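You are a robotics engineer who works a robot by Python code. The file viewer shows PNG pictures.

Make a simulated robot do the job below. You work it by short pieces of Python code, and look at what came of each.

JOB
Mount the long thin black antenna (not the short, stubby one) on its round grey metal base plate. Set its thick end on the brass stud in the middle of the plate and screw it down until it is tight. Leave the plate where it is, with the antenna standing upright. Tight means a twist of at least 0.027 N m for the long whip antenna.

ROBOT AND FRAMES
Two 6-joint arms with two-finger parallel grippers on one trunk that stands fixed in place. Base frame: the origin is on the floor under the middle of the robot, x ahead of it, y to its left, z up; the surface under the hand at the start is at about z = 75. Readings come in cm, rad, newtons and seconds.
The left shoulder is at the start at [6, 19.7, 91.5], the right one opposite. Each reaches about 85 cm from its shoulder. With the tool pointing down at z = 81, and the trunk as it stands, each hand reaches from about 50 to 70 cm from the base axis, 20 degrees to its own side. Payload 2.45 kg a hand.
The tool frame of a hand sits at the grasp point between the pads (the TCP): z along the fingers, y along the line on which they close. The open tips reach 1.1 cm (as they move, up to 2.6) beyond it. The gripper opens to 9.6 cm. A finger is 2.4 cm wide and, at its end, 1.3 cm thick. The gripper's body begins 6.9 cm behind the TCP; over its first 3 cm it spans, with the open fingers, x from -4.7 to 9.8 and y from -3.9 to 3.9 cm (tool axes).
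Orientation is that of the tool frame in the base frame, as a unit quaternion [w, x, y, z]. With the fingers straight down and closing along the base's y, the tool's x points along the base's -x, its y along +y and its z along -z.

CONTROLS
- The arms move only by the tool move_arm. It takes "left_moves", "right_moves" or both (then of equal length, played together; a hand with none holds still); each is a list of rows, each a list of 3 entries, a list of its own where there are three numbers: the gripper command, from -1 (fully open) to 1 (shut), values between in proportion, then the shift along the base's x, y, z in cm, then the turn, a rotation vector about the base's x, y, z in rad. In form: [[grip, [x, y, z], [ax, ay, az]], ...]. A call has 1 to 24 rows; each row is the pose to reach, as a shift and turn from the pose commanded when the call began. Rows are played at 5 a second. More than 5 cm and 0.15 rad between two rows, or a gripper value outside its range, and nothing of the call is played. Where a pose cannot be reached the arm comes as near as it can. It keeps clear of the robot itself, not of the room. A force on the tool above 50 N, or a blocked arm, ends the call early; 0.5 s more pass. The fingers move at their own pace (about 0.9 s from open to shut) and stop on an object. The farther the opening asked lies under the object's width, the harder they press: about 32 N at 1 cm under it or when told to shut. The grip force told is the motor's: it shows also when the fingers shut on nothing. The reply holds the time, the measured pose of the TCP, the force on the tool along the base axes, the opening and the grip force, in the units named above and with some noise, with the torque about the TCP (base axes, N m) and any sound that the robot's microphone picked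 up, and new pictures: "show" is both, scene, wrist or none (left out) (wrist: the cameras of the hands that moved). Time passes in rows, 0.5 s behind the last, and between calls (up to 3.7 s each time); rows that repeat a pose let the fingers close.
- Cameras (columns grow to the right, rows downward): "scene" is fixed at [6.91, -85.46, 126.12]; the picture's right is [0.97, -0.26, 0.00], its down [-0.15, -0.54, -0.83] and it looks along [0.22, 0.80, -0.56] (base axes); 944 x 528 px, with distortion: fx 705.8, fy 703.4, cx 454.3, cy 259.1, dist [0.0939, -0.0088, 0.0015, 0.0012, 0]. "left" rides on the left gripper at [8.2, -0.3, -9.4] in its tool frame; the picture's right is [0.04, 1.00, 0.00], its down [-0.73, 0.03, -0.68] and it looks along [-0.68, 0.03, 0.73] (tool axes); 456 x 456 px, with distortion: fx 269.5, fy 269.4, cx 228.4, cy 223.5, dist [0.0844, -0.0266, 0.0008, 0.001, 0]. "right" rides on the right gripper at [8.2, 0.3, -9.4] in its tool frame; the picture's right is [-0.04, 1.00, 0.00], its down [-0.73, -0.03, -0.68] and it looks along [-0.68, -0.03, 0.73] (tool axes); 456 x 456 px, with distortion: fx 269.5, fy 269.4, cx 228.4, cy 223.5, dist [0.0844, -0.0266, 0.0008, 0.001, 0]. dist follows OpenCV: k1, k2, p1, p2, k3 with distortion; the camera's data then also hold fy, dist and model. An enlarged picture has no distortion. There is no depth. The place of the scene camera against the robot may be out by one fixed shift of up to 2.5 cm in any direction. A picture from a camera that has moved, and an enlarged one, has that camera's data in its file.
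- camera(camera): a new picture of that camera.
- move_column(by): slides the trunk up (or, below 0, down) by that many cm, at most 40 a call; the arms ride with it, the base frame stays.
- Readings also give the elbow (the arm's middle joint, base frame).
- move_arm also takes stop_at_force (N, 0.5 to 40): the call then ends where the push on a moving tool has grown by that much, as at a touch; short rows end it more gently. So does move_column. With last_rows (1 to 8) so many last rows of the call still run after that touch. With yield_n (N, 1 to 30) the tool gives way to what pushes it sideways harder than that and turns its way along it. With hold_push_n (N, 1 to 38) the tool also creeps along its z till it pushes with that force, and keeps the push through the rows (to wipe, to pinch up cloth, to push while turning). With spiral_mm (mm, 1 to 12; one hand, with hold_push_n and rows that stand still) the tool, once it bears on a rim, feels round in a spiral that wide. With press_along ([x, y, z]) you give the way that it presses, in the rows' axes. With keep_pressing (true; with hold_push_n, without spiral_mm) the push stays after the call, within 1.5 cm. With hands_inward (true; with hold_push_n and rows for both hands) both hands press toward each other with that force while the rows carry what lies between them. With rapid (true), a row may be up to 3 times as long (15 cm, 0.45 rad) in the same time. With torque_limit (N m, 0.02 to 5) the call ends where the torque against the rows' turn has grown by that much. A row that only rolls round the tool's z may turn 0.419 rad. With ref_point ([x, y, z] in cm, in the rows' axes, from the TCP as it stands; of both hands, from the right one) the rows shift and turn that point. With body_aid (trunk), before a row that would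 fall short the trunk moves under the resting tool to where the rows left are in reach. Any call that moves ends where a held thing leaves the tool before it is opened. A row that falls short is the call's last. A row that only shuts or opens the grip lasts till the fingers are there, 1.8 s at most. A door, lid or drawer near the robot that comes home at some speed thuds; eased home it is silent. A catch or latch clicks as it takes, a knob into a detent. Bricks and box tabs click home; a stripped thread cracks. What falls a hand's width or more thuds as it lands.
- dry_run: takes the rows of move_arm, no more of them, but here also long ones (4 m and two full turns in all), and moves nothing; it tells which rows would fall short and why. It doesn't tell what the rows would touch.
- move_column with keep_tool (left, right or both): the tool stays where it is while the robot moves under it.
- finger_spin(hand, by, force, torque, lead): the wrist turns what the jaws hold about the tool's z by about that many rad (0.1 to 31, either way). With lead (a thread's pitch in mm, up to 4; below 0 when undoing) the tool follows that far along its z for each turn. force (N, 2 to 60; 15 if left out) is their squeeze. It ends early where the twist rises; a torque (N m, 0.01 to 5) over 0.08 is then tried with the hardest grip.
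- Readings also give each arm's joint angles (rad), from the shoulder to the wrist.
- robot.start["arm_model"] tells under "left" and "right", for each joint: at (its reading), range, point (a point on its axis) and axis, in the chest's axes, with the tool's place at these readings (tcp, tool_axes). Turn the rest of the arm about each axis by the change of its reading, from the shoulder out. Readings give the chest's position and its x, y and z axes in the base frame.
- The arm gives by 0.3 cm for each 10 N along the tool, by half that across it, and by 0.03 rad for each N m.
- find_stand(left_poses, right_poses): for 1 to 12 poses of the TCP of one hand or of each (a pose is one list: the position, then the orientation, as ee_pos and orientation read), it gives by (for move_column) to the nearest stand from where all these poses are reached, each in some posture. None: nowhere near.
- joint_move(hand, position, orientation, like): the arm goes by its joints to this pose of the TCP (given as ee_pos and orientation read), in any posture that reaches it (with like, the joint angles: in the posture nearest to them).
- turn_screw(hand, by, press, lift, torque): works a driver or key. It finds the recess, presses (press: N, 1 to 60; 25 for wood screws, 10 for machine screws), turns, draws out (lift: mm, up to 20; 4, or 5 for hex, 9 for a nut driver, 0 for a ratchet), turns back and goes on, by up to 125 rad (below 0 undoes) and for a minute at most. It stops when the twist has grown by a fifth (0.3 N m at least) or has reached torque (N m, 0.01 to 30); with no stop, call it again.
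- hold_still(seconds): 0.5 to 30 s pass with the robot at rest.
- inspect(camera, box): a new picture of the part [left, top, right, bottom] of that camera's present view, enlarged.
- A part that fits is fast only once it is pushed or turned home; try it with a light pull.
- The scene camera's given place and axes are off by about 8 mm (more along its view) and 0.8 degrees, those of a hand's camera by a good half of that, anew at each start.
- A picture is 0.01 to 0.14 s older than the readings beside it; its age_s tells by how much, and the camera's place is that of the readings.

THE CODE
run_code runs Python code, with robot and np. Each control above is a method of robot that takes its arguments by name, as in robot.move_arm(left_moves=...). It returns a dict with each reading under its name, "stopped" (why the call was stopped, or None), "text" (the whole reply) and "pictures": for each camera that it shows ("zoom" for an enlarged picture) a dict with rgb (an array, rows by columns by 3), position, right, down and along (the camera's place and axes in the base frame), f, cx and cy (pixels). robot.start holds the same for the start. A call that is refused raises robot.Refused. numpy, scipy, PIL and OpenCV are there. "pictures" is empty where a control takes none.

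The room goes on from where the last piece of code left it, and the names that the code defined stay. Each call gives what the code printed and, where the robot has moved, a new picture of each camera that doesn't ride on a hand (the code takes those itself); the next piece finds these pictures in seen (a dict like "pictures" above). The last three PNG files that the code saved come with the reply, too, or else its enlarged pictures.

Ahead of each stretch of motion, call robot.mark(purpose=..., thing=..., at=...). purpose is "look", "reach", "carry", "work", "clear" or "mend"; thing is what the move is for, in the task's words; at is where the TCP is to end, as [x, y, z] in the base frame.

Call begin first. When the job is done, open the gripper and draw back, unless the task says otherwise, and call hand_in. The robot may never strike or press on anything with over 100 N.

Request:
begin()

```text
The code runs in /workdir/runs/start0.
time_s: 0.0
left_ee_pos: [43.17, -8.22, 99.5]
left_orientation: [-0.001, 0.0, 1.0, -0.001]
left_wrist_force: [0.2, 0.5, 0.0]
left_ft_torque: [0.0, 0.0, -0.01]
left_grip_width: 9.59
left_grip_force: 0.0
left_joint angles: [-0.778, 0.675, 0.0, 1.194, -0.246, 1.524, 0.82]
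left_elbow: [22.93, 12.43, 119.74]
right_ee_pos: [34.97, -36.37, 104.73]
right_orientation: [0.001, 0.0, 1.0, 0.0]
right_wrist_force: [-0.2, 0.7, 0.5]
right_ft_torque: [0.02, 0.01, 0.01]
right_grip_width: 9.6
right_grip_force: 0.0
right_joint angles: [0.122, -0.077, 0.0, 1.58, -0.347, 1.593, -0.138]
right_elbow: [6.71, -31.3, 122.74]
trunk travel left (down, up): [-39.0, 20.0]
chest position: [-0.0, 0.05, 91.41]
chest axes: [[1.0, 0.0002, -0.0004], [-0.0002, 1.0, 0.0], [0.0004, 0.0, 1.0]]
at 0 s; pictures: scene
```

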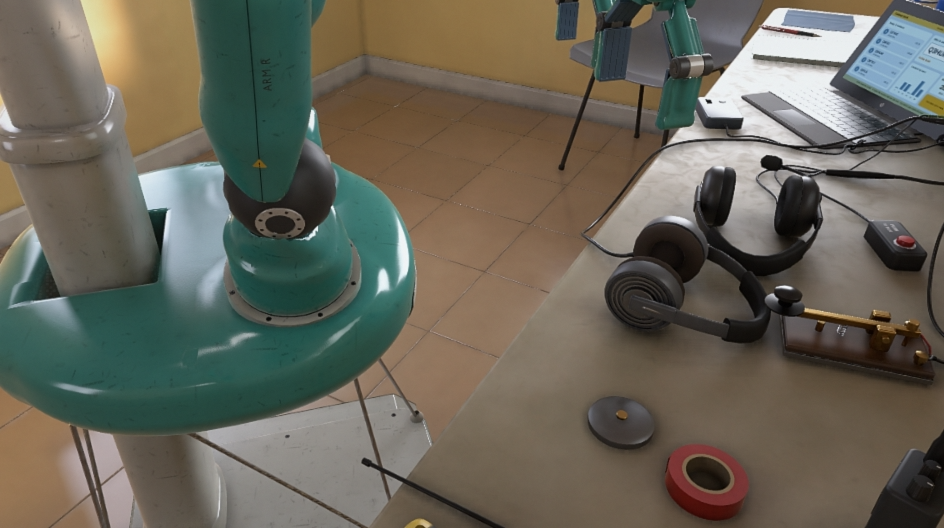

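```python
from PIL import Image
import cv2, json
def save(p,name):
    Image.fromarray(p['rgb']).save(name)
print(robot.start.keys())
print(robot.start['arm_model'])
for k,v in robot.start['pictures'].items():
    print(k,{a:b for a,b in v.items() if a!='rgb'})
R=robot.camera(camera='right'); L=robot.camera(camera='left')
print(R['text'])
pr=R['pictures']['right']; pl=L['pictures']['left']
for p in (pr,pl): print({a:b for a,b in p.items() if a!='rgb'})
Image.fromarray(pr['rgb']).resize((912,912),Image.LANCZOS).save('r0.png');Image.fromarray(pl['rgb']).resize((912,912),Image.LANCZOS).save('l0.png')
```

```text
dict_keys(['stopped', 'text', 'time_s', 'left_ee_pos', 'left_orientation', 'left_wrist_force', 'left_ft_torque', 'left_grip_width', 'left_grip_force', 'left_joint angles', 'left_elbow', 'right_ee_pos', 'right_orientation', 'right_wrist_force', 'right_ft_torque', 'right_grip_width', 'right_grip_force', 'right_joint angles', 'right_elbow', 'trunk travel left (down, up)', 'chest position', 'chest axes', 'pictures', 'arm_model'])
{'left': {'at': [-0.77789, 0.67597, 0.0, 1.19311, -0.24627, 1.52332, 0.82013], 'range': [[-2.25147, 2.25147], [-1.46608, 2.05949], [0.0, 0.0], [0.03491, 2.56563], [-2.86234, 2.86234], [-2.00713, 2.00713], [-3.00197, 3.00197]], 'point': [[5.97, 14.3, -14.7], [5.96, 19.72, 0.15], [10.43, 18.27, 9.02], [22.84, 12.29, 28.31], [29.8, 6.09, 31.34], [43.01, -8.08, 30.45], [43.01, -8.09, 23.45]], 'axis': [[-0.0004, 0.3429, 0.9394], [0.7019, 0.6692, -0.244], [0.0, 0.0, 0.0], [0.7019, 0.6692, -0.244], [-0.681, 0.7309, 0.0457], [0.7316, 0.6817, -0.0004], [-0.001, 0.0017, 1.0]], 'slides': [False, False, False, False, False, False, False], 'tcp': [43.03, -8.12, 8.29], 'tool_axes': [[-1.0, 0.0005, -0.001], [0.0005, 1.0, -0.0016], [0.001, -0.0017, -1.0]]}, 'right':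 {'at': [0.12182, -0.07749, 0.0, 1.57987, -0.34732, 1.59349, -0.13806], 'range': [[-2.25147, 2.25147], [-1.46608, 2.05949], [0.0, 0.0], [0.03491, 2.56563], [-2.86234, 2.86234], [-2.00713, 2.00713], [-3.00197, 3.00197]], 'point': [[5.97, -14.29, -14.7], [5.96, -19.72, 0.15], [5.18, -23.06, 9.59], [6.88, -31.36, 31.73], [15.68, -33.8, 35.28], [34.88, -36.47, 35.72], [34.89, -36.47, 28.72]], 'axis': [[0.0004, 0.3429, -0.9394], [0.1214, 0.9324, 0.3404], [0.0, 0.0, 0.0], [0.1214, 0.9324, 0.3404], [0.9903, -0.1373, 0.0232], [0.1374, 0.9905, 0.0001], [0.0006, 0.0, -1.0]], 'slides': [False, False, False, False, False, False, False], 'tcp': [34.9, -36.47, 13.56], 'tool_axes': [[-1.0, -0.0002, -0.0006], [-0.0002, 1.0, 0.0], [0.0006, 0.0, -1.0]]}}
scene {'position': array([  6.91, -85.46, 126.12]), 'right': array([ 0.9654, -0.2608,  0.    ]), 'down': array([-0.1451, -0.5372, -0.8309]), 'along': array([ 0.2167,  0.8021, -0.5564]), 'f': 705.8, 'cx': 454.3, 'cy': 259.1, 'fy': 703.4, 'dist': array([ 0.0939, -0.0088,  0.0015,  0.0012,  0.    ]), 'model': 'radial', 'age_s': 0.039}
right {'position': array([ 26.6 , -36.11, 114.16]), 'right': array([ 3.990e-02,  9.992e-01, -7.000e-04]), 'down': array([ 0.7331, -0.0287,  0.6795]), 'along': array([ 0.6789, -0.0276, -0.7337]), 'f': 269.5, 'cx': 228.4, 'cy': 223.5, 'fy': 269.4, 'dist': array([ 0.0844, -0.0266,  0.0008,  0.001 ,  0.    ]), 'model': 'radial', 'age_s': 0.039}
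left {'position': array([ 34.89,  -8.39, 108.67]), 'right': array([-0.0387,  0.9992, -0.0018]), 'down': array([0.7333, 0.0296, 0.6792]), 'along': array([ 0.6788,  0.025 , -0.7339]), 'f': 269.5, 'cx': 228.4, 'cy': 223.5, 'fy': 269.4, 'dist': array([ 0.0844, -0.0266,  0.0008,  0.001 ,  0.    ]), 'model': 'radial', 'age_s': 0.03}
taken
{'position': array([ 26.6 , -36.11, 114.16]), 'right': array([ 3.990e-02,  9.992e-01, -7.000e-04]), 'down': array([ 0.7331, -0.0287,  0.6795]), 'along': array([ 0.6789, -0.0276, -0.7337]), 'f': 269.5, 'cx': 228.4, 'cy': 223.5, 'fy': 269.4, 'dist': array([ 0.0844, -0.0266,  0.0008,  0.001 ,  0.    ]), 'model': 'radial', 'age_s': 0.039}
{'position': array([ 34.89,  -8.39, 108.67]), 'right': array([-0.0387,  0.9992, -0.0018]), 'down': array([0.7333, 0.0296, 0.6792]), 'along': array([ 0.6788,  0.025 , -0.7339]), 'f': 269.5, 'cx': 228.4, 'cy': 223.5, 'fy': 269.4, 'dist': array([ 0.0844, -0.0266,  0.0008,  0.001 ,  0.    ]), 'model': 'radial', 'age_s': 0.03}
at 0 s; pictures: r0.png, l0.png
```

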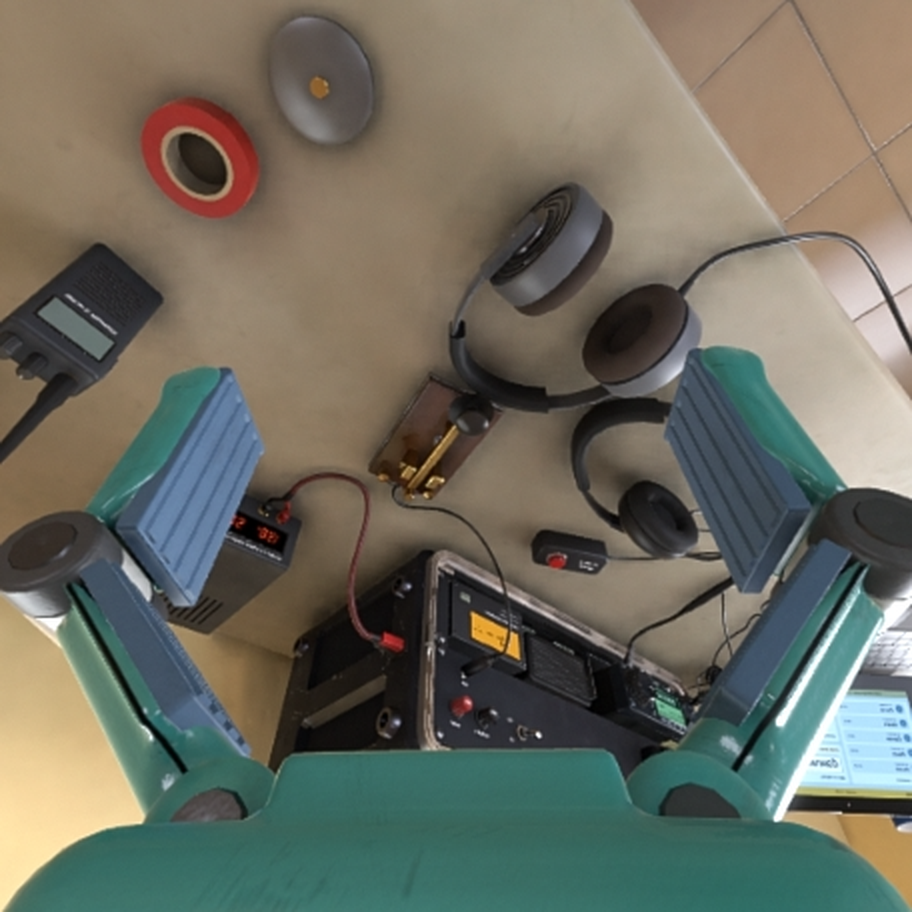

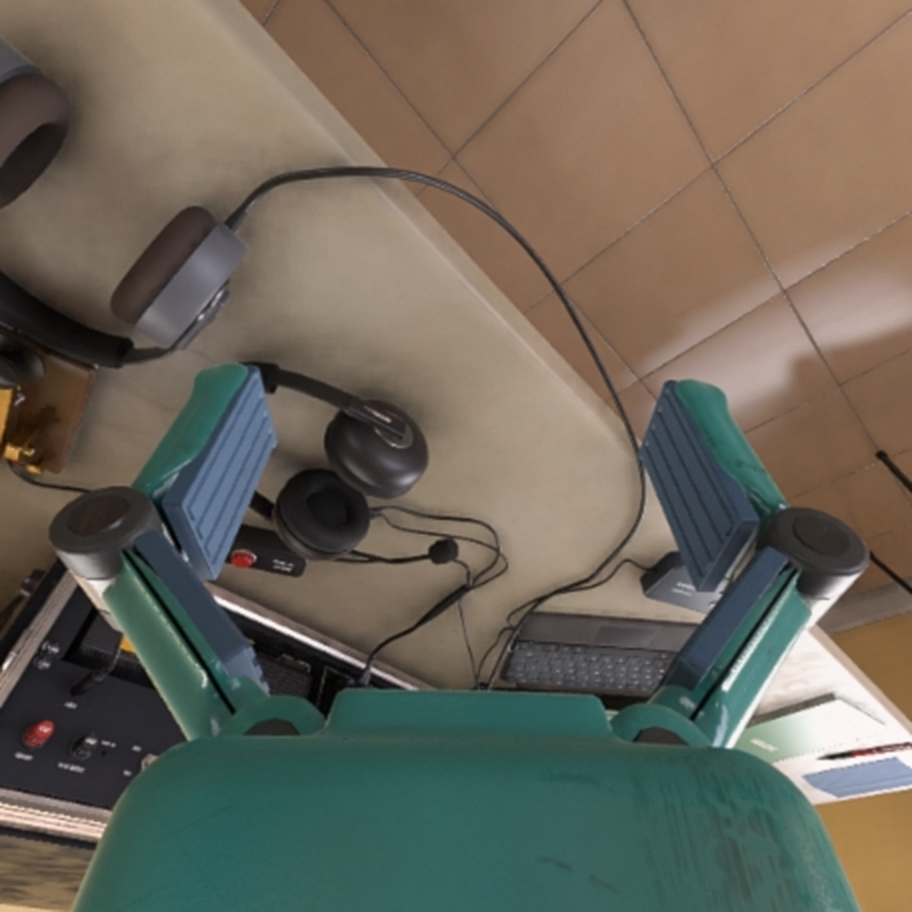

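```python
from scipy.spatial.transform import Rotation as Rot
np.set_printoptions(precision=3,suppress=True)
def ray(p,u,v):
    K=np.array([[p['f'],0,p['cx']],[0,p.get('fy',p['f']),p['cy']],[0,0,1]])
    d=p.get('dist',None)
    if d is None: x,y=(u-p['cx'])/K[0,0],(v-p['cy'])/K[1,1]
    else: x,y=cv2.undistortPoints(np.array([[[u,v]]],float),K,np.array(d,float))[0,0]
    r=np.array(p['right'])*x+np.array(p['down'])*y+np.array(p['along'])
    return np.array(p['position'],float),r/np.linalg.norm(r)
def onz(p,u,v,z):
    o,r=ray(p,u,v); return o+r*(z-o[2])/r[2]
def proj(p,X):
    X=np.atleast_2d(np.array(X,float))-p['position']
    c=np.stack([X@p['right'],X@p['down'],X@p['along']],1)
    K=np.array([[p['f'],0,p['cx']],[0,p.get('fy',p['f']),p['cy']],[0,0,1]])
    d=p.get('dist',None)
    return cv2.projectPoints(c,np.zeros(3),np.zeros(3),K,np.zeros(5) if d is None else np.array(d,float))[0][:,0]
def tri(rays):
    A=np.zeros((3,3));b=np.zeros(3)
    for o,r in rays:
        M=np.eye(3)-np.outer(r,r);A+=M;b+=M@o
    X=np.linalg.solve(A,b)
    return X,[np.linalg.norm(np.cross(X-o,r)) for o,r in rays]
ps=robot.start['pictures']['scene']
print('stud',tri([ray(ps,622,413),ray(pr,160,43.5)]))
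print('tip',onz(ps,364,462,75.5),onz(ps,500,527,75.5))
print('edge',onz(ps,372,527,75),onz(ps,583,255,75), onz(pr,315,0,75),onz(pr,455,195,75))
print('tape',onz(ps,708,472,77),onz(pr,98,80,77))
z1=robot.inspect(camera='scene',box=[560,370,760,528])['pictures']['zoom']
z2=robot.inspect(camera='scene',box=[340,420,560,528])['pictures']['zoom']
z3=robot.inspect(camera='right',box=[120,0,200,80])['pictures']['zoom']
save(z1,'z1.png');save(z2,'z2.png');save(z3,'z3.png')
for p in (z1,z2,z3): print(p['rgb'].shape,{a:b for a,b in p.items() if a!='rgb'})
```

```text
stud (array([ 33.294, -44.295,  77.723]), [np.float64(0.685418425504781), np.float64(0.6854184255047877)])
tip [ 10.279 -41.977  75.5  ] [ 19.955 -51.408  75.5  ]
edge [  9.927 -48.316  75.   ] [ 43.33  -15.215  75.   ] [ 29.969 -26.841  75.   ] [57.622  1.831 75.   ]
tape [ 38.333 -51.711  77.   ] [ 36.263 -52.609  77.   ]
(523, 944, 3) {'position': array([  6.91, -85.46, 126.12]), 'right': array([ 0.965, -0.261,  0.   ]), 'down': array([-0.145, -0.537, -0.831]), 'along': array([ 0.217,  0.802, -0.556]), 'f': 2359.2, 'cx': -202.1, 'cy': -363.8, 'age_s': 0.039}
(523, 944, 3) {'position': array([  6.91, -85.46, 126.12]), 'right': array([ 0.965, -0.261,  0.   ]), 'down': array([-0.145, -0.537, -0.831]), 'along': array([ 0.217,  0.802, -0.556]), 'f': 3051.0, 'cx': 490.7, 'cy': -632.0, 'age_s': 0.039}
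(456, 456, 3) {'position': array([ 26.6 , -36.11, 114.16]), 'right': array([ 0.04 ,  0.999, -0.001]), 'down': array([ 0.733, -0.029,  0.679]), 'along': array([ 0.679, -0.028, -0.734]), 'f': 1574.7, 'cx': 616.2, 'cy': 1263.1, 'age_s': 0.039}
at 0 s; pictures: z1.png, z2.png, z3.png
```

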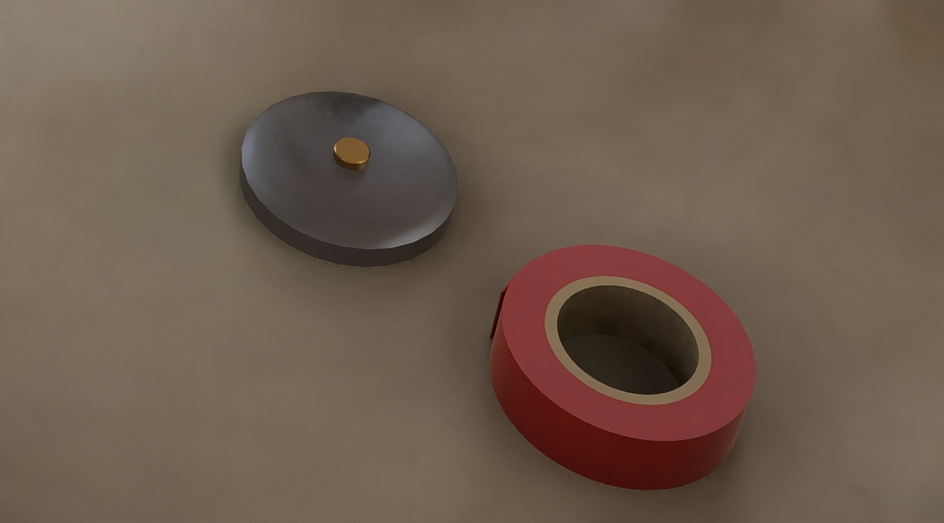

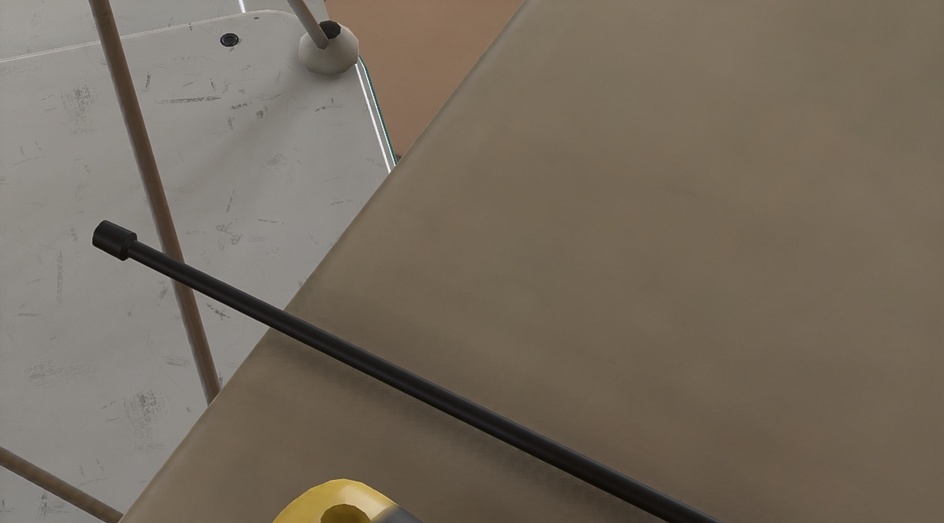

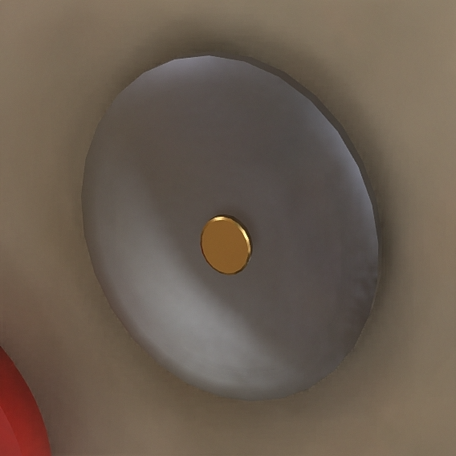

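```python
from scipy.optimize import least_squares
AM=robot.start['arm_model']
def fk(hand,q,chest=(0,0.05,91.41)):
    m=AM[hand]; Rm=np.eye(3); t=np.zeros(3); pts=[]
    for i in range(7):
        ax=np.array(m['axis'][i]); p=np.array(m['point'][i]); pts.append(Rm@p+t+chest)
        if np.linalg.norm(ax)<.5: continue
        Ri=Rot.from_rotvec(ax/np.linalg.norm(ax)*(q[i]-m['at'][i])).as_matrix()
        t=t+Rm@(p-Ri@p); Rm=Rm@Ri
    return Rm@np.array(m['tcp'])+t+chest, Rm@np.array(m['tool_axes']).T, np.array(pts)
IDX=[0,1,3,4,5,6]
def ik(hand,P,Rt,q0,chest=(0,0.05,91.41)):
    rg=np.array(AM[hand]['range'])[IDX]
    def f(x):
        q=np.zeros(7);q[IDX]=x
        p,Rm,_=fk(hand,q,chest)
        return np.r_[p-P,20*Rot.from_matrix(Rm@Rt.T).as_rotvec()]
    s=least_squares(f,np.clip(np.array(q0)[IDX],rg[:,0]+1e-4,rg[:,1]-1e-4),bounds=(rg[:,0],rg[:,1]))
    q=np.zeros(7);q[IDX]=s.x
    return q,np.linalg.norm(s.fun)
def q2R(q): return Rot.from_quat([q[1],q[2],q[3],q[0]]).as_matrix()
def R2q(M):
    x,y,z,w=Rot.from_matrix(M).as_quat(); return [w,x,y,z]
def sideR(az,dip,up=True):
    h=np.array([np.cos(az),np.sin(az),0]);Z=np.array([0,0,1.])
    z=h*np.cos(dip)-Z*np.sin(dip); x=Z*np.cos(dip)+h*np.sin(dip)
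    if not up: x=-x
    return np.stack([x,np.cross(z,x),z],1)
d=np.radians
for ch in (91.41,101,111):
  for dip in (0,20):
    print('chest',ch,'dip',dip)
    for az in range(-150,91,30):
        best=None
        for q0 in ([0.5,0.5,0,2,0,-1,2.5],[0.5,0.5,0,2,0,-1,-2.5],[0.5,0.5,0,2,1.5,1,-1.5],[0.5,0.5,0,2,-1.5,1,1.5],[0.5,0.5,0,2,1.5,1,1.5],[0.5,0.5,0,2,-1.5,1,-1.5]):
            q,e=ik('right',np.array([33,-44.5,84]),sideR(d(az),d(dip)),q0,(0,0.05,ch))
            if best is None or e<best[1]-1e-3: best=(q,e)
        print(az,best[0],round(best[1],2))
```

```text
chest 91.41 dip 0
-150 [ 0.306  0.823  0.     1.699  2.103 -2.007  2.91 ] 3.03
-120 [ 0.205  0.802  0.     2.017  1.804 -1.966  2.993] 0.0
-90 [ 0.187  0.736  0.     2.446 -1.743  1.928  0.041] 0.0
-60 [ 0.318  0.741  0.     2.566 -2.214  2.007  0.013] 5.01
-30 [ 1.237  0.682  0.     2.566 -0.944 -1.887  2.709] 5.64
0 [ 1.385  0.442  0.     2.51  -1.388 -1.535  2.978] 0.0
30 [ 1.358  0.502  0.     2.089 -1.902 -1.569 -2.921] 0.0
60 [ 1.223  0.654  0.     1.65  -2.262 -1.816 -2.678] 0.0
90 [ 1.057  0.76   0.     1.374 -2.55  -2.007 -2.626] 2.45
chest 91.41 dip 20
-150 [ 0.292  0.716  0.     1.655  2.196 -1.892  2.838] 0.0
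-120 [ 0.169  0.588  0.     2.067  1.875 -1.681  2.851] 0.0
-90 [ 0.139  0.454  0.     2.477  1.435 -1.543  2.933] 0.0
-60 [ 0.239  0.324  0.     2.566  1.051 -1.356  2.738] 5.23
-30 [1.112 0.054 0.    2.566 2.284 0.864 0.136] 6.2
0 [1.311 0.148 0.    2.539 1.77  1.11  0.101] 0.0
30 [ 1.305  0.284  0.     2.135 -1.995 -1.269 -2.729] 0.0
60 [ 1.179  0.467  0.     1.72  -2.392 -1.565 -2.589] 0.0
90 [ 1.008  0.659  0.     1.342 -2.696 -1.897 -2.604] 0.0
chest 101 dip 0
-150 [ 0.379  1.099  0.     1.509  2.097 -2.007  2.983] 1.16
-120 [ 0.285  1.063  0.     1.894 -1.366  1.916 -0.01 ] 0.0
-90 [ 0.302  1.056  0.     2.299  1.351 -1.976 -2.92 ] 0.0
-60 [ 0.449  0.932  0.     2.566 -2.364  2.007  0.1  ] 4.22
-30 [ 1.22   0.964  0.     2.566 -0.861 -2.007  2.532] 1.38
0 [ 1.405  0.794  0.     2.358 -1.405 -1.572  2.782] 0.0
30 [1.376 0.785 0.    1.963 1.227 1.525 0.07 ] 0.0
60 [ 1.245  0.898  0.     1.524 -2.3   -1.75  -2.781] 0.0
90 [ 1.081  1.023  0.     1.177 -2.605 -2.007 -2.69 ] 1.28
chest 101 dip 20
-150 [ 0.358  0.926  0.     1.607  2.174 -1.765  2.949] 0.0
-120 [ 0.253  0.84   0.     2.019 -1.331  1.596 -0.103] 0.0
-90 [ 0.255  0.789  0.     2.418 -1.825  1.588  0.063] 0.0
-60 [ 0.438  0.85   0.     2.566 -2.377  1.788  0.014] 3.66
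-30 [ 1.203  0.695  0.     2.566 -0.729 -1.519  2.776] 4.55
0 [ 1.341  0.522  0.     2.477 -1.266 -1.197  2.914] 0.0
30 [ 1.328  0.56   0.     2.085 -1.939 -1.194 -2.956] 0.0
60 [ 1.206  0.692  0.     1.673 -2.401 -1.449 -2.724] 0.0
90 [ 1.041  0.859  0.     1.288 -2.736 -1.776 -2.694] 0.0
chest 111 dip 0
-150 [ 0.446  1.395  0.     1.221  2.045 -2.007  2.976] 0.4
-120 [ 0.366  1.341  0.     1.665 -1.429  1.895  0.038] 0.0
-90 [ 0.411  1.347  0.     2.053  1.263 -2.007 -2.879] 0.11
-60 [ 0.555  1.202  0.     2.351 -2.452  2.007  0.109] 5.43
-30 [ 1.259  1.248  0.     2.326  2.257  2.007 -0.644] 0.82
0 [ 1.423  1.11   0.     2.105 -1.423 -1.581  2.718] 0.0
30 [1.391 1.08  0.    1.733 1.217 1.507 0.006] 0.0
60 [ 1.266  1.182  0.     1.275 -2.321 -1.737 -2.816] 0.0
90 [ 1.109  1.303  0.     0.9   -2.633 -2.007 -2.714] 1.49
chest 111 dip 20
-150 [ 0.422  1.176  0.     1.451 -1.013  1.685 -0.132] 0.0
-120 [ 0.337  1.116  0.     1.867 -1.413  1.554  0.015] 0.0
-90 [ 0.37   1.114  0.     2.243  1.208 -1.649 -2.941] 0.0
-60 [ 0.668  1.146  0.     2.505 -2.686  1.992  0.043] 0.0
-30 [ 1.153  1.036  0.     2.528 -0.555 -1.77   2.615] 0.0
0 [ 1.367  0.875  0.     2.296 -1.233 -1.253  2.741] 0.0
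30 [1.349 0.857 0.    1.931 1.242 1.153 0.038] 0.0
60 [ 1.231  0.954  0.     1.519 -2.406 -1.38  -2.81 ] 0.0
90 [ 1.072  1.113  0.     1.105 -2.762 -1.719 -2.745] 0.0
at 0 s; pictures: none, as the robot has not moved
```

```python
from scipy.spatial.transform import Slerp
CMD={'right':[np.array(robot.start['right_ee_pos']),q2R(robot.start['right_orientation']),-1.0],
     'left':[np.array(robot.start['left_ee_pos']),q2R(robot.start['left_orientation']),-1.0]}
def g_of(w): return float(np.clip(1-2*w/9.6,-1,1))
def downR(az): # camera looks toward azimuth az
    return Rot.from_rotvec([0,0,az]).as_matrix()@np.diag([-1.,1,-1])
def seg(P0,R0,g0,P1,R1,g1,n=None,vmax=3.5,wmax=0.13,ease=True):
    rv=Rot.from_matrix(R1@R0.T).as_rotvec(); P0=np.array(P0,float);P1=np.array(P1,float)
    k=1.3 if ease else 1
    if n is None: n=max(2,int(np.ceil(k*max(np.linalg.norm(P1-P0)/vmax,np.linalg.norm(rv)/wmax))))
    out=[]
    for i in range(1,n+1):
        t=i/n; s=t-0.3*np.sin(2*np.pi*t)/(2*np.pi) if ease else t
        out.append((P0+(P1-P0)*s,Rot.from_rotvec(rv*s).as_matrix()@R0,g0+(g1-g0)*min(1,t*1.5)))
    return out
def rows_of(hand,poses):
    P0,R0,_=CMD[hand]
    return [[float(g),[float(x) for x in (P-P0)],[float(x) for x in Rot.from_matrix(Rm@R0.T).as_rotvec()]] for P,Rm,g in poses]
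def brief(r,hand='right'):
    print('stopped:',r['stopped'],'t',r.get('time_s'))
    for k in ('ee_pos','orientation','wrist_force','ft_torque','grip_width','grip_force','joint angles','elbow'): print(' ',k,r.get(hand+'_'+k))
    print('  chest',r.get('chest position'))
    for k in r:
        if not(k.startswith('left_') or k.startswith('right_') or k in('text','pictures','stopped','time_s','chest position','chest axes','trunk travel left (down, up)')): print(' ',k,r[k])
def play(hand,poses,**kw):
    r=robot.move_arm(**{hand+'_moves':rows_of(hand,poses)},**kw)
    if r['stopped'] is None and not any(k in kw for k in('hold_push_n','yield_n')): CMD[hand]=list(poses[-1])
    else: CMD[hand]=[np.array(r[hand+'_ee_pos']),q2R(r[hand+'_orientation']),poses[-1][2]]
    return r
poses=seg(*CMD['right'],[19,-51,93],downR(d(-44)),g_of(6))
dr=robot.dry_run(right_moves=rows_of('right',poses)); print(dr['text'])
```

```text
every row is in reach
at 0 s; pictures: scene
```

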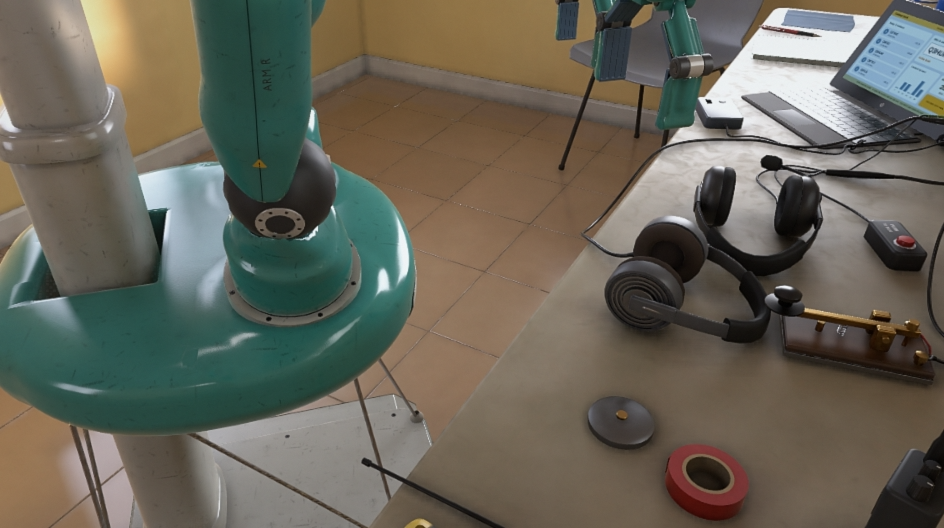

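```python
robot.mark(purpose='reach',thing='long thin black antenna',at=[19,-51,93])
r=play('right',poses,show='wrist'); brief(r)
p1=r['pictures']['right']
def big(p,name,k=2): 
    im=Image.fromarray(p['rgb']); im.resize((im.width*k,im.height*k),Image.LANCZOS).save(name)
big(p1,'r1.png'); print({a:b for a,b in p1.items() if a!='rgb'})
```

```text
stopped: None t 3.1
  ee_pos [19.09, -51.03, 93.38]
  orientation [0.0, 0.374, 0.927, 0.003]
  wrist_force [-0.3, 0.7, -0.2]
  ft_torque [0.0, 0.02, 0.02]
  grip_width 6.01
  grip_force 0.1
  joint angles [1.026, -0.22, 0.0, 1.909, -0.19, 1.159, -0.208]
  elbow [4.19, -27.97, 124.14]
  chest [-0.01, 0.05, 91.41]
  right joints allow a turn about the tool's z of [3.142, -2.793]
{'position': array([ 13.14, -45.26, 102.92]), 'right': array([0.723, 0.691, 0.004]), 'down': array([ 0.508, -0.535,  0.676]), 'along': array([ 0.469, -0.486, -0.737]), 'f': 269.5, 'cx': 228.4, 'cy': 223.5, 'fy': 269.4, 'dist': array([ 0.084, -0.027,  0.001,  0.001,  0.   ]), 'model': 'radial', 'age_s': 0.035}
at 3 s; pictures: scene, r1.png
```

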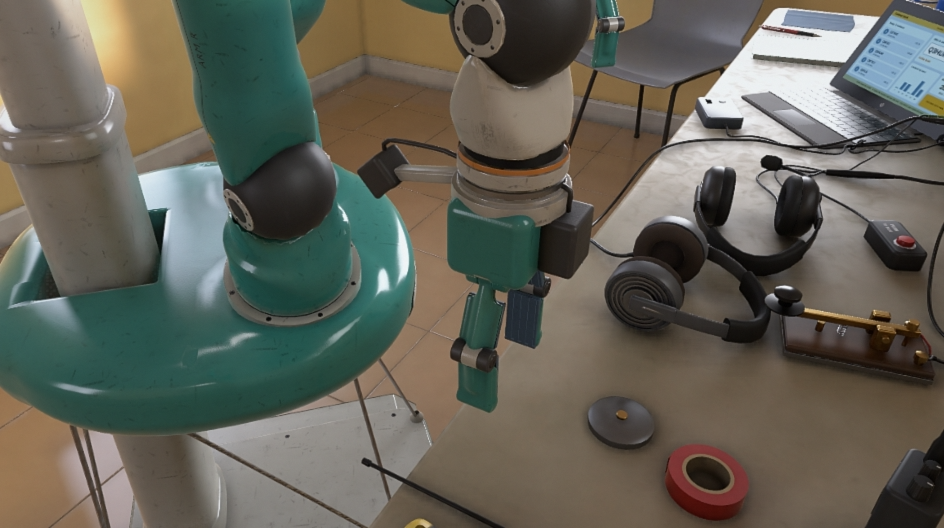

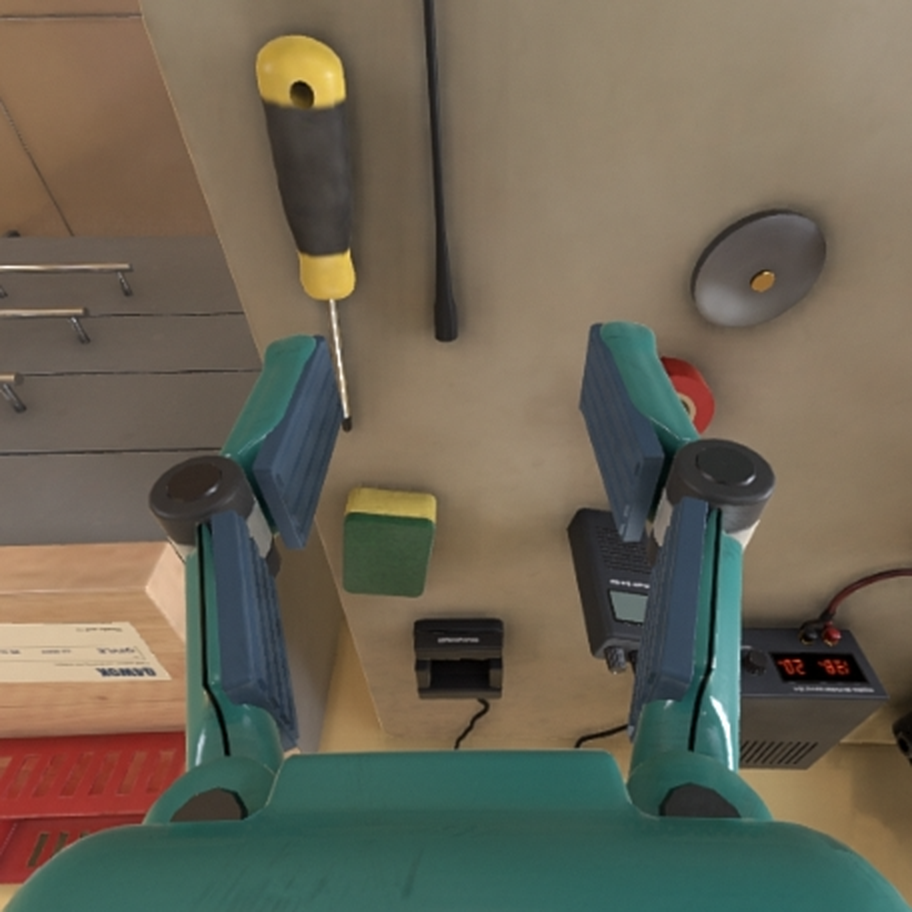

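```python
za=robot.inspect(camera='right',box=[182,100,262,180])['pictures']['zoom']
zb=robot.inspect(camera='right',box=[340,94,420,174])['pictures']['zoom']
zc=robot.inspect(camera='right',box=[140,0,320,180])['pictures']['zoom']
big(za,'za.png');big(zb,'zb.png');big(zc,'zc.png')
print('stud',tri([ray(p1,381.5,140.5),ray(pr,160,43.5)]))
print('thick end',onz(p1,223,170,75.6),'mid',onz(p1,215,0,75.5))
```

```text
stud (array([ 32.59 , -43.905,  77.582]), [np.float64(0.16637472522504365), np.float64(0.16637472522504695)])
thick end [ 24.256 -57.612  75.6  ] mid [ 13.783 -47.263  75.5  ]
at 3 s; pictures: za.png, zb.png, zc.png
```

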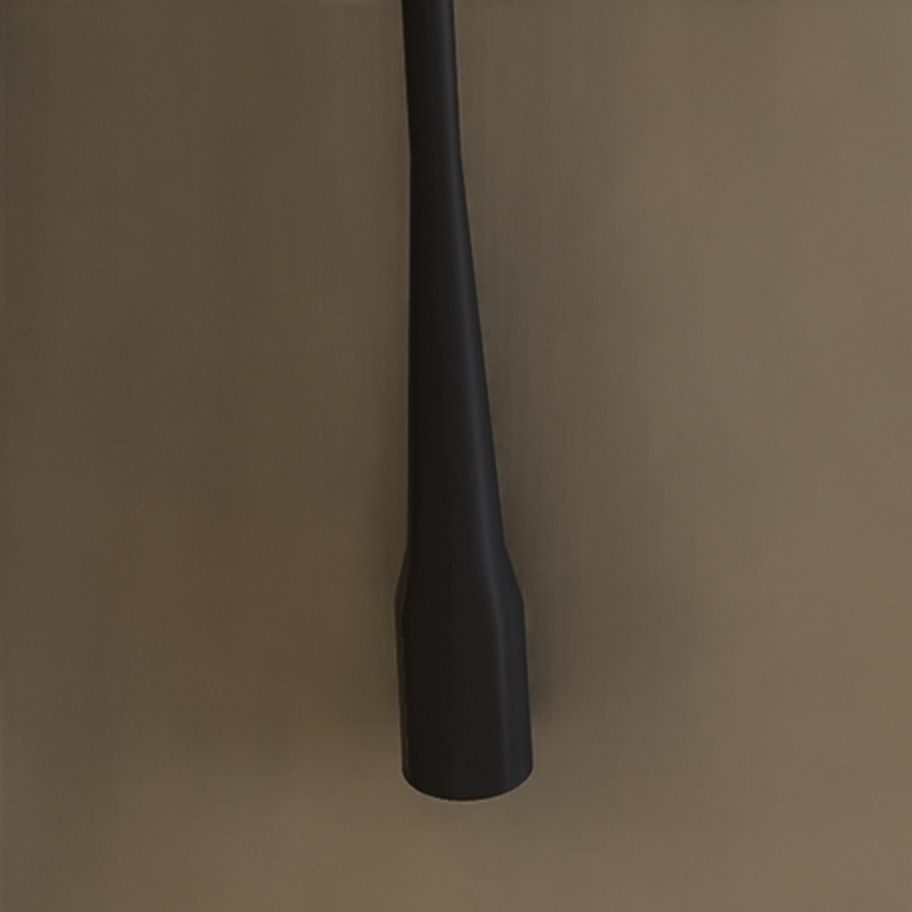

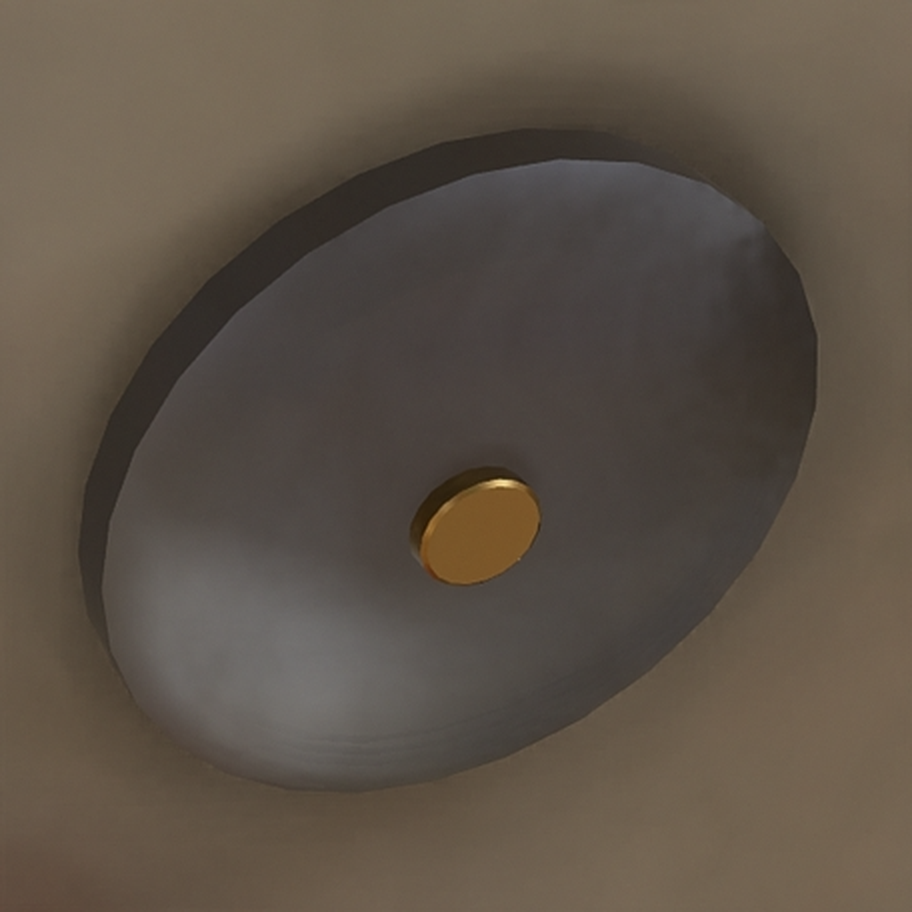

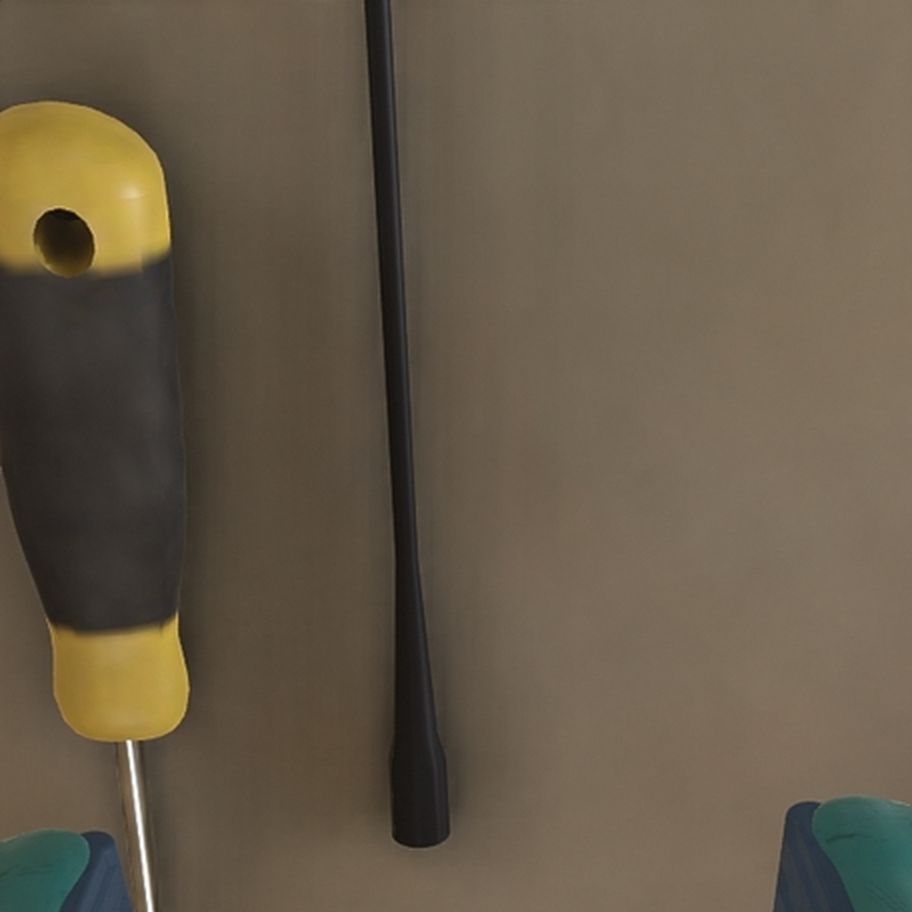

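```python
def toolpose(r,hand='right'): return np.array(r[hand+'_ee_pos']),q2R(r[hand+'_orientation'])
P,Rm=toolpose(r)
for zt in (2.0,2.3,2.6): print(zt,proj(p1,[P+Rm@np.array([1.2,-3,zt]),P+Rm@np.array([1.2,3,zt]),P+Rm@np.array([-1.2,-3,zt]),P+Rm@np.array([-1.2,3,zt])]).ravel()*2)
for nm,(u,v) in dict(end=(467.5,766),cyl=(460,605),tap=(456,550),neck=(435,158),top=(428,0)).items(): print(nm,onz(za,u/2,v/2,75.65))
print('dia',np.linalg.norm(onz(za,402/2,766/2,75.65)-onz(za,533/2,766/2,75.65)),np.linalg.norm(onz(za,410/2,158/2,75.65)-onz(za,461/2,158/2,75.65)))
qn=r['right_joint angles']
G=np.array([18.7,-52.1,75.6]); S=np.array([32.8,-44,76.2+7.8])
for ch in (91.41,81,71):
  for th in (25,35):
    Rp=sideR(d(-44.7),d(90-th),up=False)
    q,e=ik('right',G-2*Rp[:,2],Rp,qn,(0,0.05,ch)); print('chest',ch,'th',th,'pick',q,round(e,2))
    for az in range(60,-151,-30):
        Rs=sideR(d(az),d(th),up=True)
        best=None
        for q0 in ([0.5,0.5,0,2,0,-1,2.5],[0.5,0.5,0,2,1.5,1,0],[0.5,0.5,0,2,-1.5,1,0],[0.5,0.5,0,2,0,1,2.5],[0.5,0.5,0,2,0,1,-2.5]):
            q,e=ik('right',S-2*Rs[:,2],Rs,q0,(0,0.05,ch))
            if best is None or e+0.01*(q[5]<0)<best[1]+0.01*(best[0][5]<0)-1e-3: best=(q,e)
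        print('   ',az,best[0],round(best[1],2))
```

```text
2.0 [344.346 346.153 589.396 337.442 360.328 420.881 577.98  414.179]
2.3 [346.161 339.665 587.261 330.996 361.737 414.047 576.215 407.35 ]
2.6 [347.917 333.378 585.196 324.753 363.104 407.407 574.505 400.717]
end [ 24.056 -57.392  75.65 ]
cyl [ 22.787 -56.136  75.65 ]
tap [ 22.365 -55.739  75.65 ]
neck [ 19.702 -53.136  75.65 ]
top [ 18.761 -52.199  75.65 ]
dia 1.3233368349493642 0.44711446661652093
chest 91.41 th 25 pick [ 1.324 -0.07   0.     2.506  1.609  0.147 -2.155] 0.0
    60 [1.191 0.413 0.    1.709 0.695 1.547 0.589] 0.0
    30 [1.331 0.207 0.    2.14  1.069 1.239 0.485] 0.0
    0 [1.35  0.033 0.    2.562 1.669 1.028 0.216] 0.0
    -30 [ 1.071 -0.127  0.     2.566  2.127  0.591  0.388] 6.69
    -60 [ 0.146  0.183  0.     2.566  1.248 -1.213  2.555] 5.64
    -90 [ 0.051  0.379  0.     2.487 -1.597  1.474 -0.277] 0.0
    -120 [ 0.109  0.539  0.     2.06  -1.191  1.645 -0.332] 0.0
    -150 [ 0.249  0.682  0.     1.632 -0.896  1.868 -0.323] 0.0
chest 91.41 th 35 pick [ 1.432 -0.043  0.     2.566  2.067  0.368 -2.701] 1.15
    60 [1.139 0.317 0.    1.755 0.612 1.419 0.665] 0.0
    30 [1.258 0.109 0.    2.145 0.97  1.094 0.643] 0.0
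    0 [ 1.243 -0.085  0.     2.521  1.56   0.792  0.46 ] 0.0
    -30 [ 0.885 -0.216  0.     2.566  2.356  0.275  0.326] 4.46
    -60 [ 0.22   0.006  0.     2.566  1.318 -0.953  2.323] 3.75
    -90 [ 0.078  0.241  0.     2.455 -1.526  1.302 -0.462] 0.0
    -120 [ 0.125  0.425  0.     2.072 -1.14   1.515 -0.428] 0.0
    -150 [ 0.254  0.573  0.     1.685 -0.85   1.737 -0.356] 0.0
chest 81 th 25 pick [ 1.277 -0.361  0.     2.358  0.274  0.443 -0.759] 0.0
    60 [1.157 0.233 0.    1.624 0.722 1.729 0.786] 0.0
    30 [ 1.303 -0.031  0.     2.052  1.007  1.386  0.788] 0.0
    0 [ 1.308 -0.312  0.     2.451  1.413  1.012  0.754] 0.0
    -30 [ 0.811 -0.53   0.     2.566  2.066  0.207  0.69 ] 3.13
    -60 [ 0.012 -0.253  0.     2.566  1.426 -1.128  2.119] 2.45
    -90 [-0.081  0.082  0.     2.382 -1.453  1.555 -0.676] 0.0
    -120 [ 0.015  0.33   0.     1.973 -1.158  1.815 -0.584] 0.0
    -150 [ 0.172  0.487  0.     1.599  2.22  -2.007  2.661] 1.27
chest 81 th 35 pick [ 1.397 -0.402  0.     2.491  0.982  0.352 -1.518] 0.0
    60 [1.099 0.156 0.    1.63  0.618 1.631 0.861] 0.0
    30 [ 1.219 -0.102  0.     2.016  0.869  1.274  0.957] 0.0
    0 [ 1.181 -0.374  0.     2.366  1.169  0.836  1.076] 0.0
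    -30 [ 0.681 -0.549  0.     2.566 -2.862  0.018 -0.607] 0.51
    -60 [ 0.062 -0.338  0.     2.566  1.514 -0.993  1.986] 0.0
    -90 [-0.054 -0.011  0.     2.307 -1.339  1.439 -0.854] 0.0
    -120 [ 0.028  0.24   0.     1.945 -1.083  1.716 -0.677] 0.0
    -150 [ 0.176  0.43   0.     1.559 -0.855  1.965 -0.521] 0.0
chest 71 th 25 pick [ 1.213 -0.501  0.     2.114  0.103  0.811 -0.533] 0.0
    60 [1.119 0.132 0.    1.43  0.787 1.919 1.022] 0.0
    30 [ 1.268 -0.174  0.     1.862  0.985  1.54   1.086] 0.0
    0 [ 1.252 -0.501  0.     2.232  1.192  1.07   1.226] 0.0
    -30 [ 0.535 -0.725  0.     2.46  -0.848  0.122 -2.586] 0.0
    -60 [-0.178 -0.451  0.     2.435 -1.57   1.249 -1.352] 0.0
    -90 [-0.206 -0.078  0.     2.171 -1.391  1.705 -1.027] 0.0
    -120 [-0.076  0.21   0.     1.786 -1.199  2.004 -0.854] 0.0
    -150 [ 0.093  0.284  0.     1.584  2.13  -2.007  2.484] 5.9
chest 71 th 35 pick [ 1.352 -0.581  0.     2.254  0.431  0.655 -0.885] 0.0
    60 [1.054 0.081 0.    1.396 0.659 1.853 1.084] 0.0
    30 [ 1.172 -0.212  0.     1.79   0.819  1.463  1.245] 0.0
    0 [ 1.095 -0.509  0.     2.118  0.889  0.965  1.551] 0.0
    -30 [ 0.426 -0.671  0.     2.31  -0.611  0.425 -2.797] 0.0
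    -60 [-0.141 -0.448  0.     2.289 -1.345  1.21  -1.57 ] 0.0
    -90 [-0.18  -0.123  0.     2.065 -1.262  1.639 -1.166] 0.0
    -120 [-0.065  0.15   0.     1.72  -1.105  1.936 -0.925] 0.0
    -150 [ 0.096  0.257  0.     1.503  2.212 -2.007  2.462] 4.05
at 3 s; pictures: none, as the robot has not moved
```

```python
E=np.array([24.0,-57.45,75.6]); a=np.array([np.cos(d(-44.5)),np.sin(d(-44.5)),0])
for th,ch in ((40,81),(45,78),(45,74),(50,74),(55,70)):
    s=8
    Rp=sideR(d(-44.5),d(90-th),up=True)
    q,e=ik('right',E-s*a-2*Rp[:,2]+0.8*Rp[:,0],Rp,[1.3,-.5,0,2.3,0.6,0.5,2],(0,0.05,ch)); print('chest',ch,'th',th,'pick',q,round(e,2))
    q,e=ik('right',np.array([32.8,-44,97]),downR(0),qn,(0,0.05,ch)); print('  top',q,round(e,2))
    q=[1,0.1,0,1.4,0.5,1.8,-2.2]
    for az in range(120,-181,-20):
        Rs=sideR(d(az),d(th),up=False)
        q,e=ik('right',np.array([32.8,-44,76.3+s])-2*Rs[:,2]+0.8*Rs[:,0],Rs,q,(0,0.05,ch))
        print('   ',az,q,round(e,2))
print('red button',tri([ray(ps,905,241),ray(pr,278,281)]))
print('key knob',tri([ray(ps,788,293),ray(pr,236,209)]))
print('tape',tri([ray(ps,708,472),ray(pr,98.5,82)]))
zf=robot.inspect(camera='right',box=[130,130,330,330])['pictures']['zoom']; big(zf,'zf.png')
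zh=robot.inspect(camera='scene',box=[420,180,800,450])['pictures']['zoom']; save(zh,'zh.png')
```

```text
chest 81 th 40 pick [ 1.464 -0.415  0.     2.539  1.322  0.406  1.251] 0.0
  top [ 0.351 -0.052  0.     1.375 -0.33   1.687 -0.411] 0.0
    120 [ 0.725  0.435  0.     1.195  0.057  2.007 -2.728] 2.37
    100 [ 0.849  0.421  0.     1.183  0.249  2.007 -2.516] 0.1
    80 [ 0.969  0.286  0.     1.387  0.409  1.811 -2.363] 0.0
    60 [ 1.076  0.129  0.     1.627  0.556  1.587 -2.249] 0.0
    40 [ 1.16  -0.038  0.     1.875  0.707  1.354 -2.154] 0.0
    20 [ 1.196 -0.214  0.     2.116  0.865  1.101 -2.052] 0.0
    0 [ 1.132 -0.39   0.     2.331  1.014  0.785 -1.898] 0.0
    -20 [ 0.867 -0.53   0.     2.492  0.989  0.299 -1.507] 0.0
    -40 [ 0.4   -0.526  0.     2.562  1.639 -0.413 -1.729] 0.0
    -60 [ 0.069 -0.353  0.     2.517  1.652 -0.958 -1.289] 0.0
    -80 [-0.039 -0.138  0.     2.372  1.794 -1.278 -1.023] 0.0
    -100 [-0.03   0.052  0.     2.166  1.954 -1.491 -0.845] 0.0
    -120 [ 0.033  0.21   0.     1.93   2.107 -1.667 -0.712] 0.0
    -140 [ 0.125  0.341  0.     1.682  2.252 -1.831 -0.593] 0.0
    -160 [ 0.232  0.45   0.     1.439  2.398 -1.986 -0.462] 0.0
    -180 [ 0.343  0.468  0.     1.335  2.563 -2.007 -0.273] 1.97
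chest 78 th 45 pick [ 1.532 -0.495  0.     2.541  1.35   0.51   1.224] 0.0
  top [ 0.317 -0.023  0.     1.236 -0.341  1.802 -0.417] 0.0
    120 [ 0.691  0.362  0.     1.18   0.037  2.007 -2.705] 2.53
    100 [ 0.811  0.347  0.     1.165  0.219  2.007 -2.475] 0.37
    80 [ 0.923  0.225  0.     1.34   0.367  1.834 -2.292] 0.0
    60 [ 1.022  0.069  0.     1.566  0.495  1.614 -2.143] 0.0
    40 [ 1.093 -0.098  0.     1.797  0.614  1.38  -1.999] 0.0
    20 [ 1.112 -0.271  0.     2.018  0.712  1.122 -1.825] 0.0
    0 [ 1.024 -0.438  0.     2.209  0.727  0.802 -1.535] 0.0
    -20 [ 0.743 -0.557  0.     2.347  0.257  0.418 -0.717] 0.0
    -40 [ 0.321 -0.544  0.     2.405 -1.028  0.574  0.952] 0.0
    -60 [ 0.04  -0.395  0.     2.367 -1.249  1.009  1.575] 0.0
    -80 [-0.052 -0.2    0.     2.245 -1.206  1.307  1.91 ] 0.0
    -100 [-0.042 -0.018  0.     2.063 -1.102  1.519  2.138] 0.0
    -120 [ 0.02   0.139  0.     1.848 -0.981  1.696  2.313] 0.0
    -140 [ 0.109  0.272  0.     1.618 -0.856  1.858  2.467] 0.0
    -160 [ 0.213  0.382  0.     1.39  -0.724  2.007  2.626] 0.03
    -180 [ 0.321  0.39   0.     1.315 -0.567  2.007  2.844] 2.24
chest 74 th 45 pick [ 1.528 -0.584  0.     2.449  1.065  0.571  1.557] 0.0
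  top [ 0.27   0.041  0.     1.007 -0.367  1.971 -0.435] 0.0
    120 [ 0.668  0.286  0.     1.181  0.054  2.007 -2.674] 4.43
    100 [ 0.791  0.271  0.     1.165  0.241  2.007 -2.432] 2.17
    80 [ 0.901  0.213  0.     1.222  0.388  1.946 -2.221] 0.0
    60 [ 1.     0.047  0.     1.46   0.503  1.716 -2.062] 0.0
    40 [ 1.071 -0.127  0.     1.695  0.602  1.475 -1.905] 0.0
    20 [ 1.084 -0.306  0.     1.914  0.668  1.211 -1.706] 0.0
    0 [ 0.98  -0.475  0.     2.1    0.621  0.889 -1.368] 0.0
    -20 [ 0.665 -0.589  0.     2.231  0.077  0.552 -0.501] 0.0
    -40 [ 0.226 -0.569  0.     2.285 -0.919  0.732  0.842] 0.0
    -60 [-0.036 -0.421  0.     2.251 -1.165  1.127  1.452] 0.0
    -80 [-0.109 -0.23   0.     2.135 -1.16   1.408  1.798] 0.0
    -100 [-0.087 -0.047  0.     1.959 -1.083  1.618  2.039] 0.0
    -120 [-0.018  0.114  0.     1.746 -0.983  1.797  2.225] 0.0
    -140 [ 0.076  0.253  0.     1.513 -0.873  1.963  2.389] 0.0
    -160 [ 0.179  0.305  0.     1.387 -0.748  2.007  2.588] 2.08
    -180 [ 0.287  0.314  0.     1.315 -0.585  2.007  2.823] 4.31
chest 74 th 50 pick [ 1.611 -0.588  0.     2.514  1.316  0.636  1.279] 0.0
  top [ 0.27   0.041  0.     1.007 -0.367  1.971 -0.435] 0.0
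    120 [ 0.647  0.277  0.     1.156  0.017  2.007 -2.674] 3.28
    100 [ 0.761  0.262  0.     1.137  0.188  2.007 -2.423] 1.23
    80 [ 0.864  0.177  0.     1.239  0.323  1.899 -2.203] 0.0
    60 [ 0.952  0.022  0.     1.456  0.428  1.681 -2.016] 0.0
    40 [ 1.008 -0.141  0.     1.672  0.508  1.449 -1.822] 0.0
    20 [ 1.005 -0.306  0.     1.872  0.542  1.195 -1.577] 0.0
    0 [ 0.89  -0.456  0.     2.04   0.439  0.904 -1.175] 0.0
    -20 [ 0.602 -0.549  0.     2.158 -0.073  0.665 -0.34 ] 0.0
    -40 [ 0.235 -0.529  0.     2.206 -0.795  0.813  0.728] 0.0
    -60 [ 0.004 -0.403  0.     2.175 -1.046  1.134  1.335] 0.0
    -80 [-0.072 -0.235  0.     2.072 -1.07   1.39   1.705] 0.0
    -100 [-0.058 -0.067  0.     1.913 -1.015  1.59   1.97 ] 0.0
    -120 [ 0.002  0.084  0.     1.718 -0.929  1.762  2.181] 0.0
    -140 [ 0.088  0.216  0.     1.504 -0.827  1.921  2.368] 0.0
    -160 [ 0.187  0.291  0.     1.348 -0.71   2.007  2.571] 1.09
    -180 [ 0.29   0.301  0.     1.284 -0.56   2.007  2.815] 3.14
chest 70 th 55 pick [ 1.707 -0.662  0.     2.477  1.318  0.776  1.311] 0.0
  top [ 0.218  0.035  0.     0.911 -0.399  2.007 -0.435] 1.92
    120 [ 0.597  0.203  0.     1.118 -0.01   2.007 -2.642] 4.16
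    100 [ 0.703  0.189  0.     1.094  0.149  2.007 -2.37 ] 2.26
    80 [ 0.795  0.156  0.     1.101  0.272  1.983 -2.113] 0.0
    60 [ 0.869  0.003  0.     1.312  0.353  1.768 -1.89 ] 0.0
    40 [ 0.908 -0.153  0.     1.516  0.397  1.542 -1.652] 0.0
    20 [ 0.882 -0.305  0.     1.7    0.376  1.304 -1.351] 0.0
    0 [ 0.745 -0.433  0.     1.849  0.21   1.064 -0.895] 0.0
    -20 [ 0.47  -0.503  0.     1.95  -0.215  0.929 -0.168] 0.0
    -40 [ 0.165 -0.48   0.     1.991 -0.681  1.051  0.613] 0.0
    -60 [-0.022 -0.376  0.     1.965 -0.903  1.286  1.158] 0.0
    -80 [-0.084 -0.233  0.     1.876 -0.96   1.499  1.535] 0.0
    -100 [-0.07  -0.084  0.     1.736 -0.94   1.68   1.821] 0.0
    -120 [-0.013  0.057  0.     1.559 -0.882  1.843  2.057] 0.0
    -140 [ 0.069  0.185  0.     1.359 -0.804  1.997  2.269] 0.0
    -160 [ 0.16   0.215  0.     1.29  -0.697  2.007  2.52 ] 2.29
    -180 [ 0.259  0.225  0.     1.236 -0.555  2.007  2.788] 4.14
red button (array([ 79.469, -26.85 ,  77.792]), [np.float64(0.5671559968008351), np.float64(0.5671559968008435)])
key knob (array([ 55.348, -36.188,  80.999]), [np.float64(0.9166104755181387), np.float64(0.9166104755181647)])
tape (array([ 36.857, -52.448,  78.114]), [np.float64(0.6829763402908651), np.float64(0.6829763402908796)])
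at 3 s; pictures: zf.png, zh.png
```

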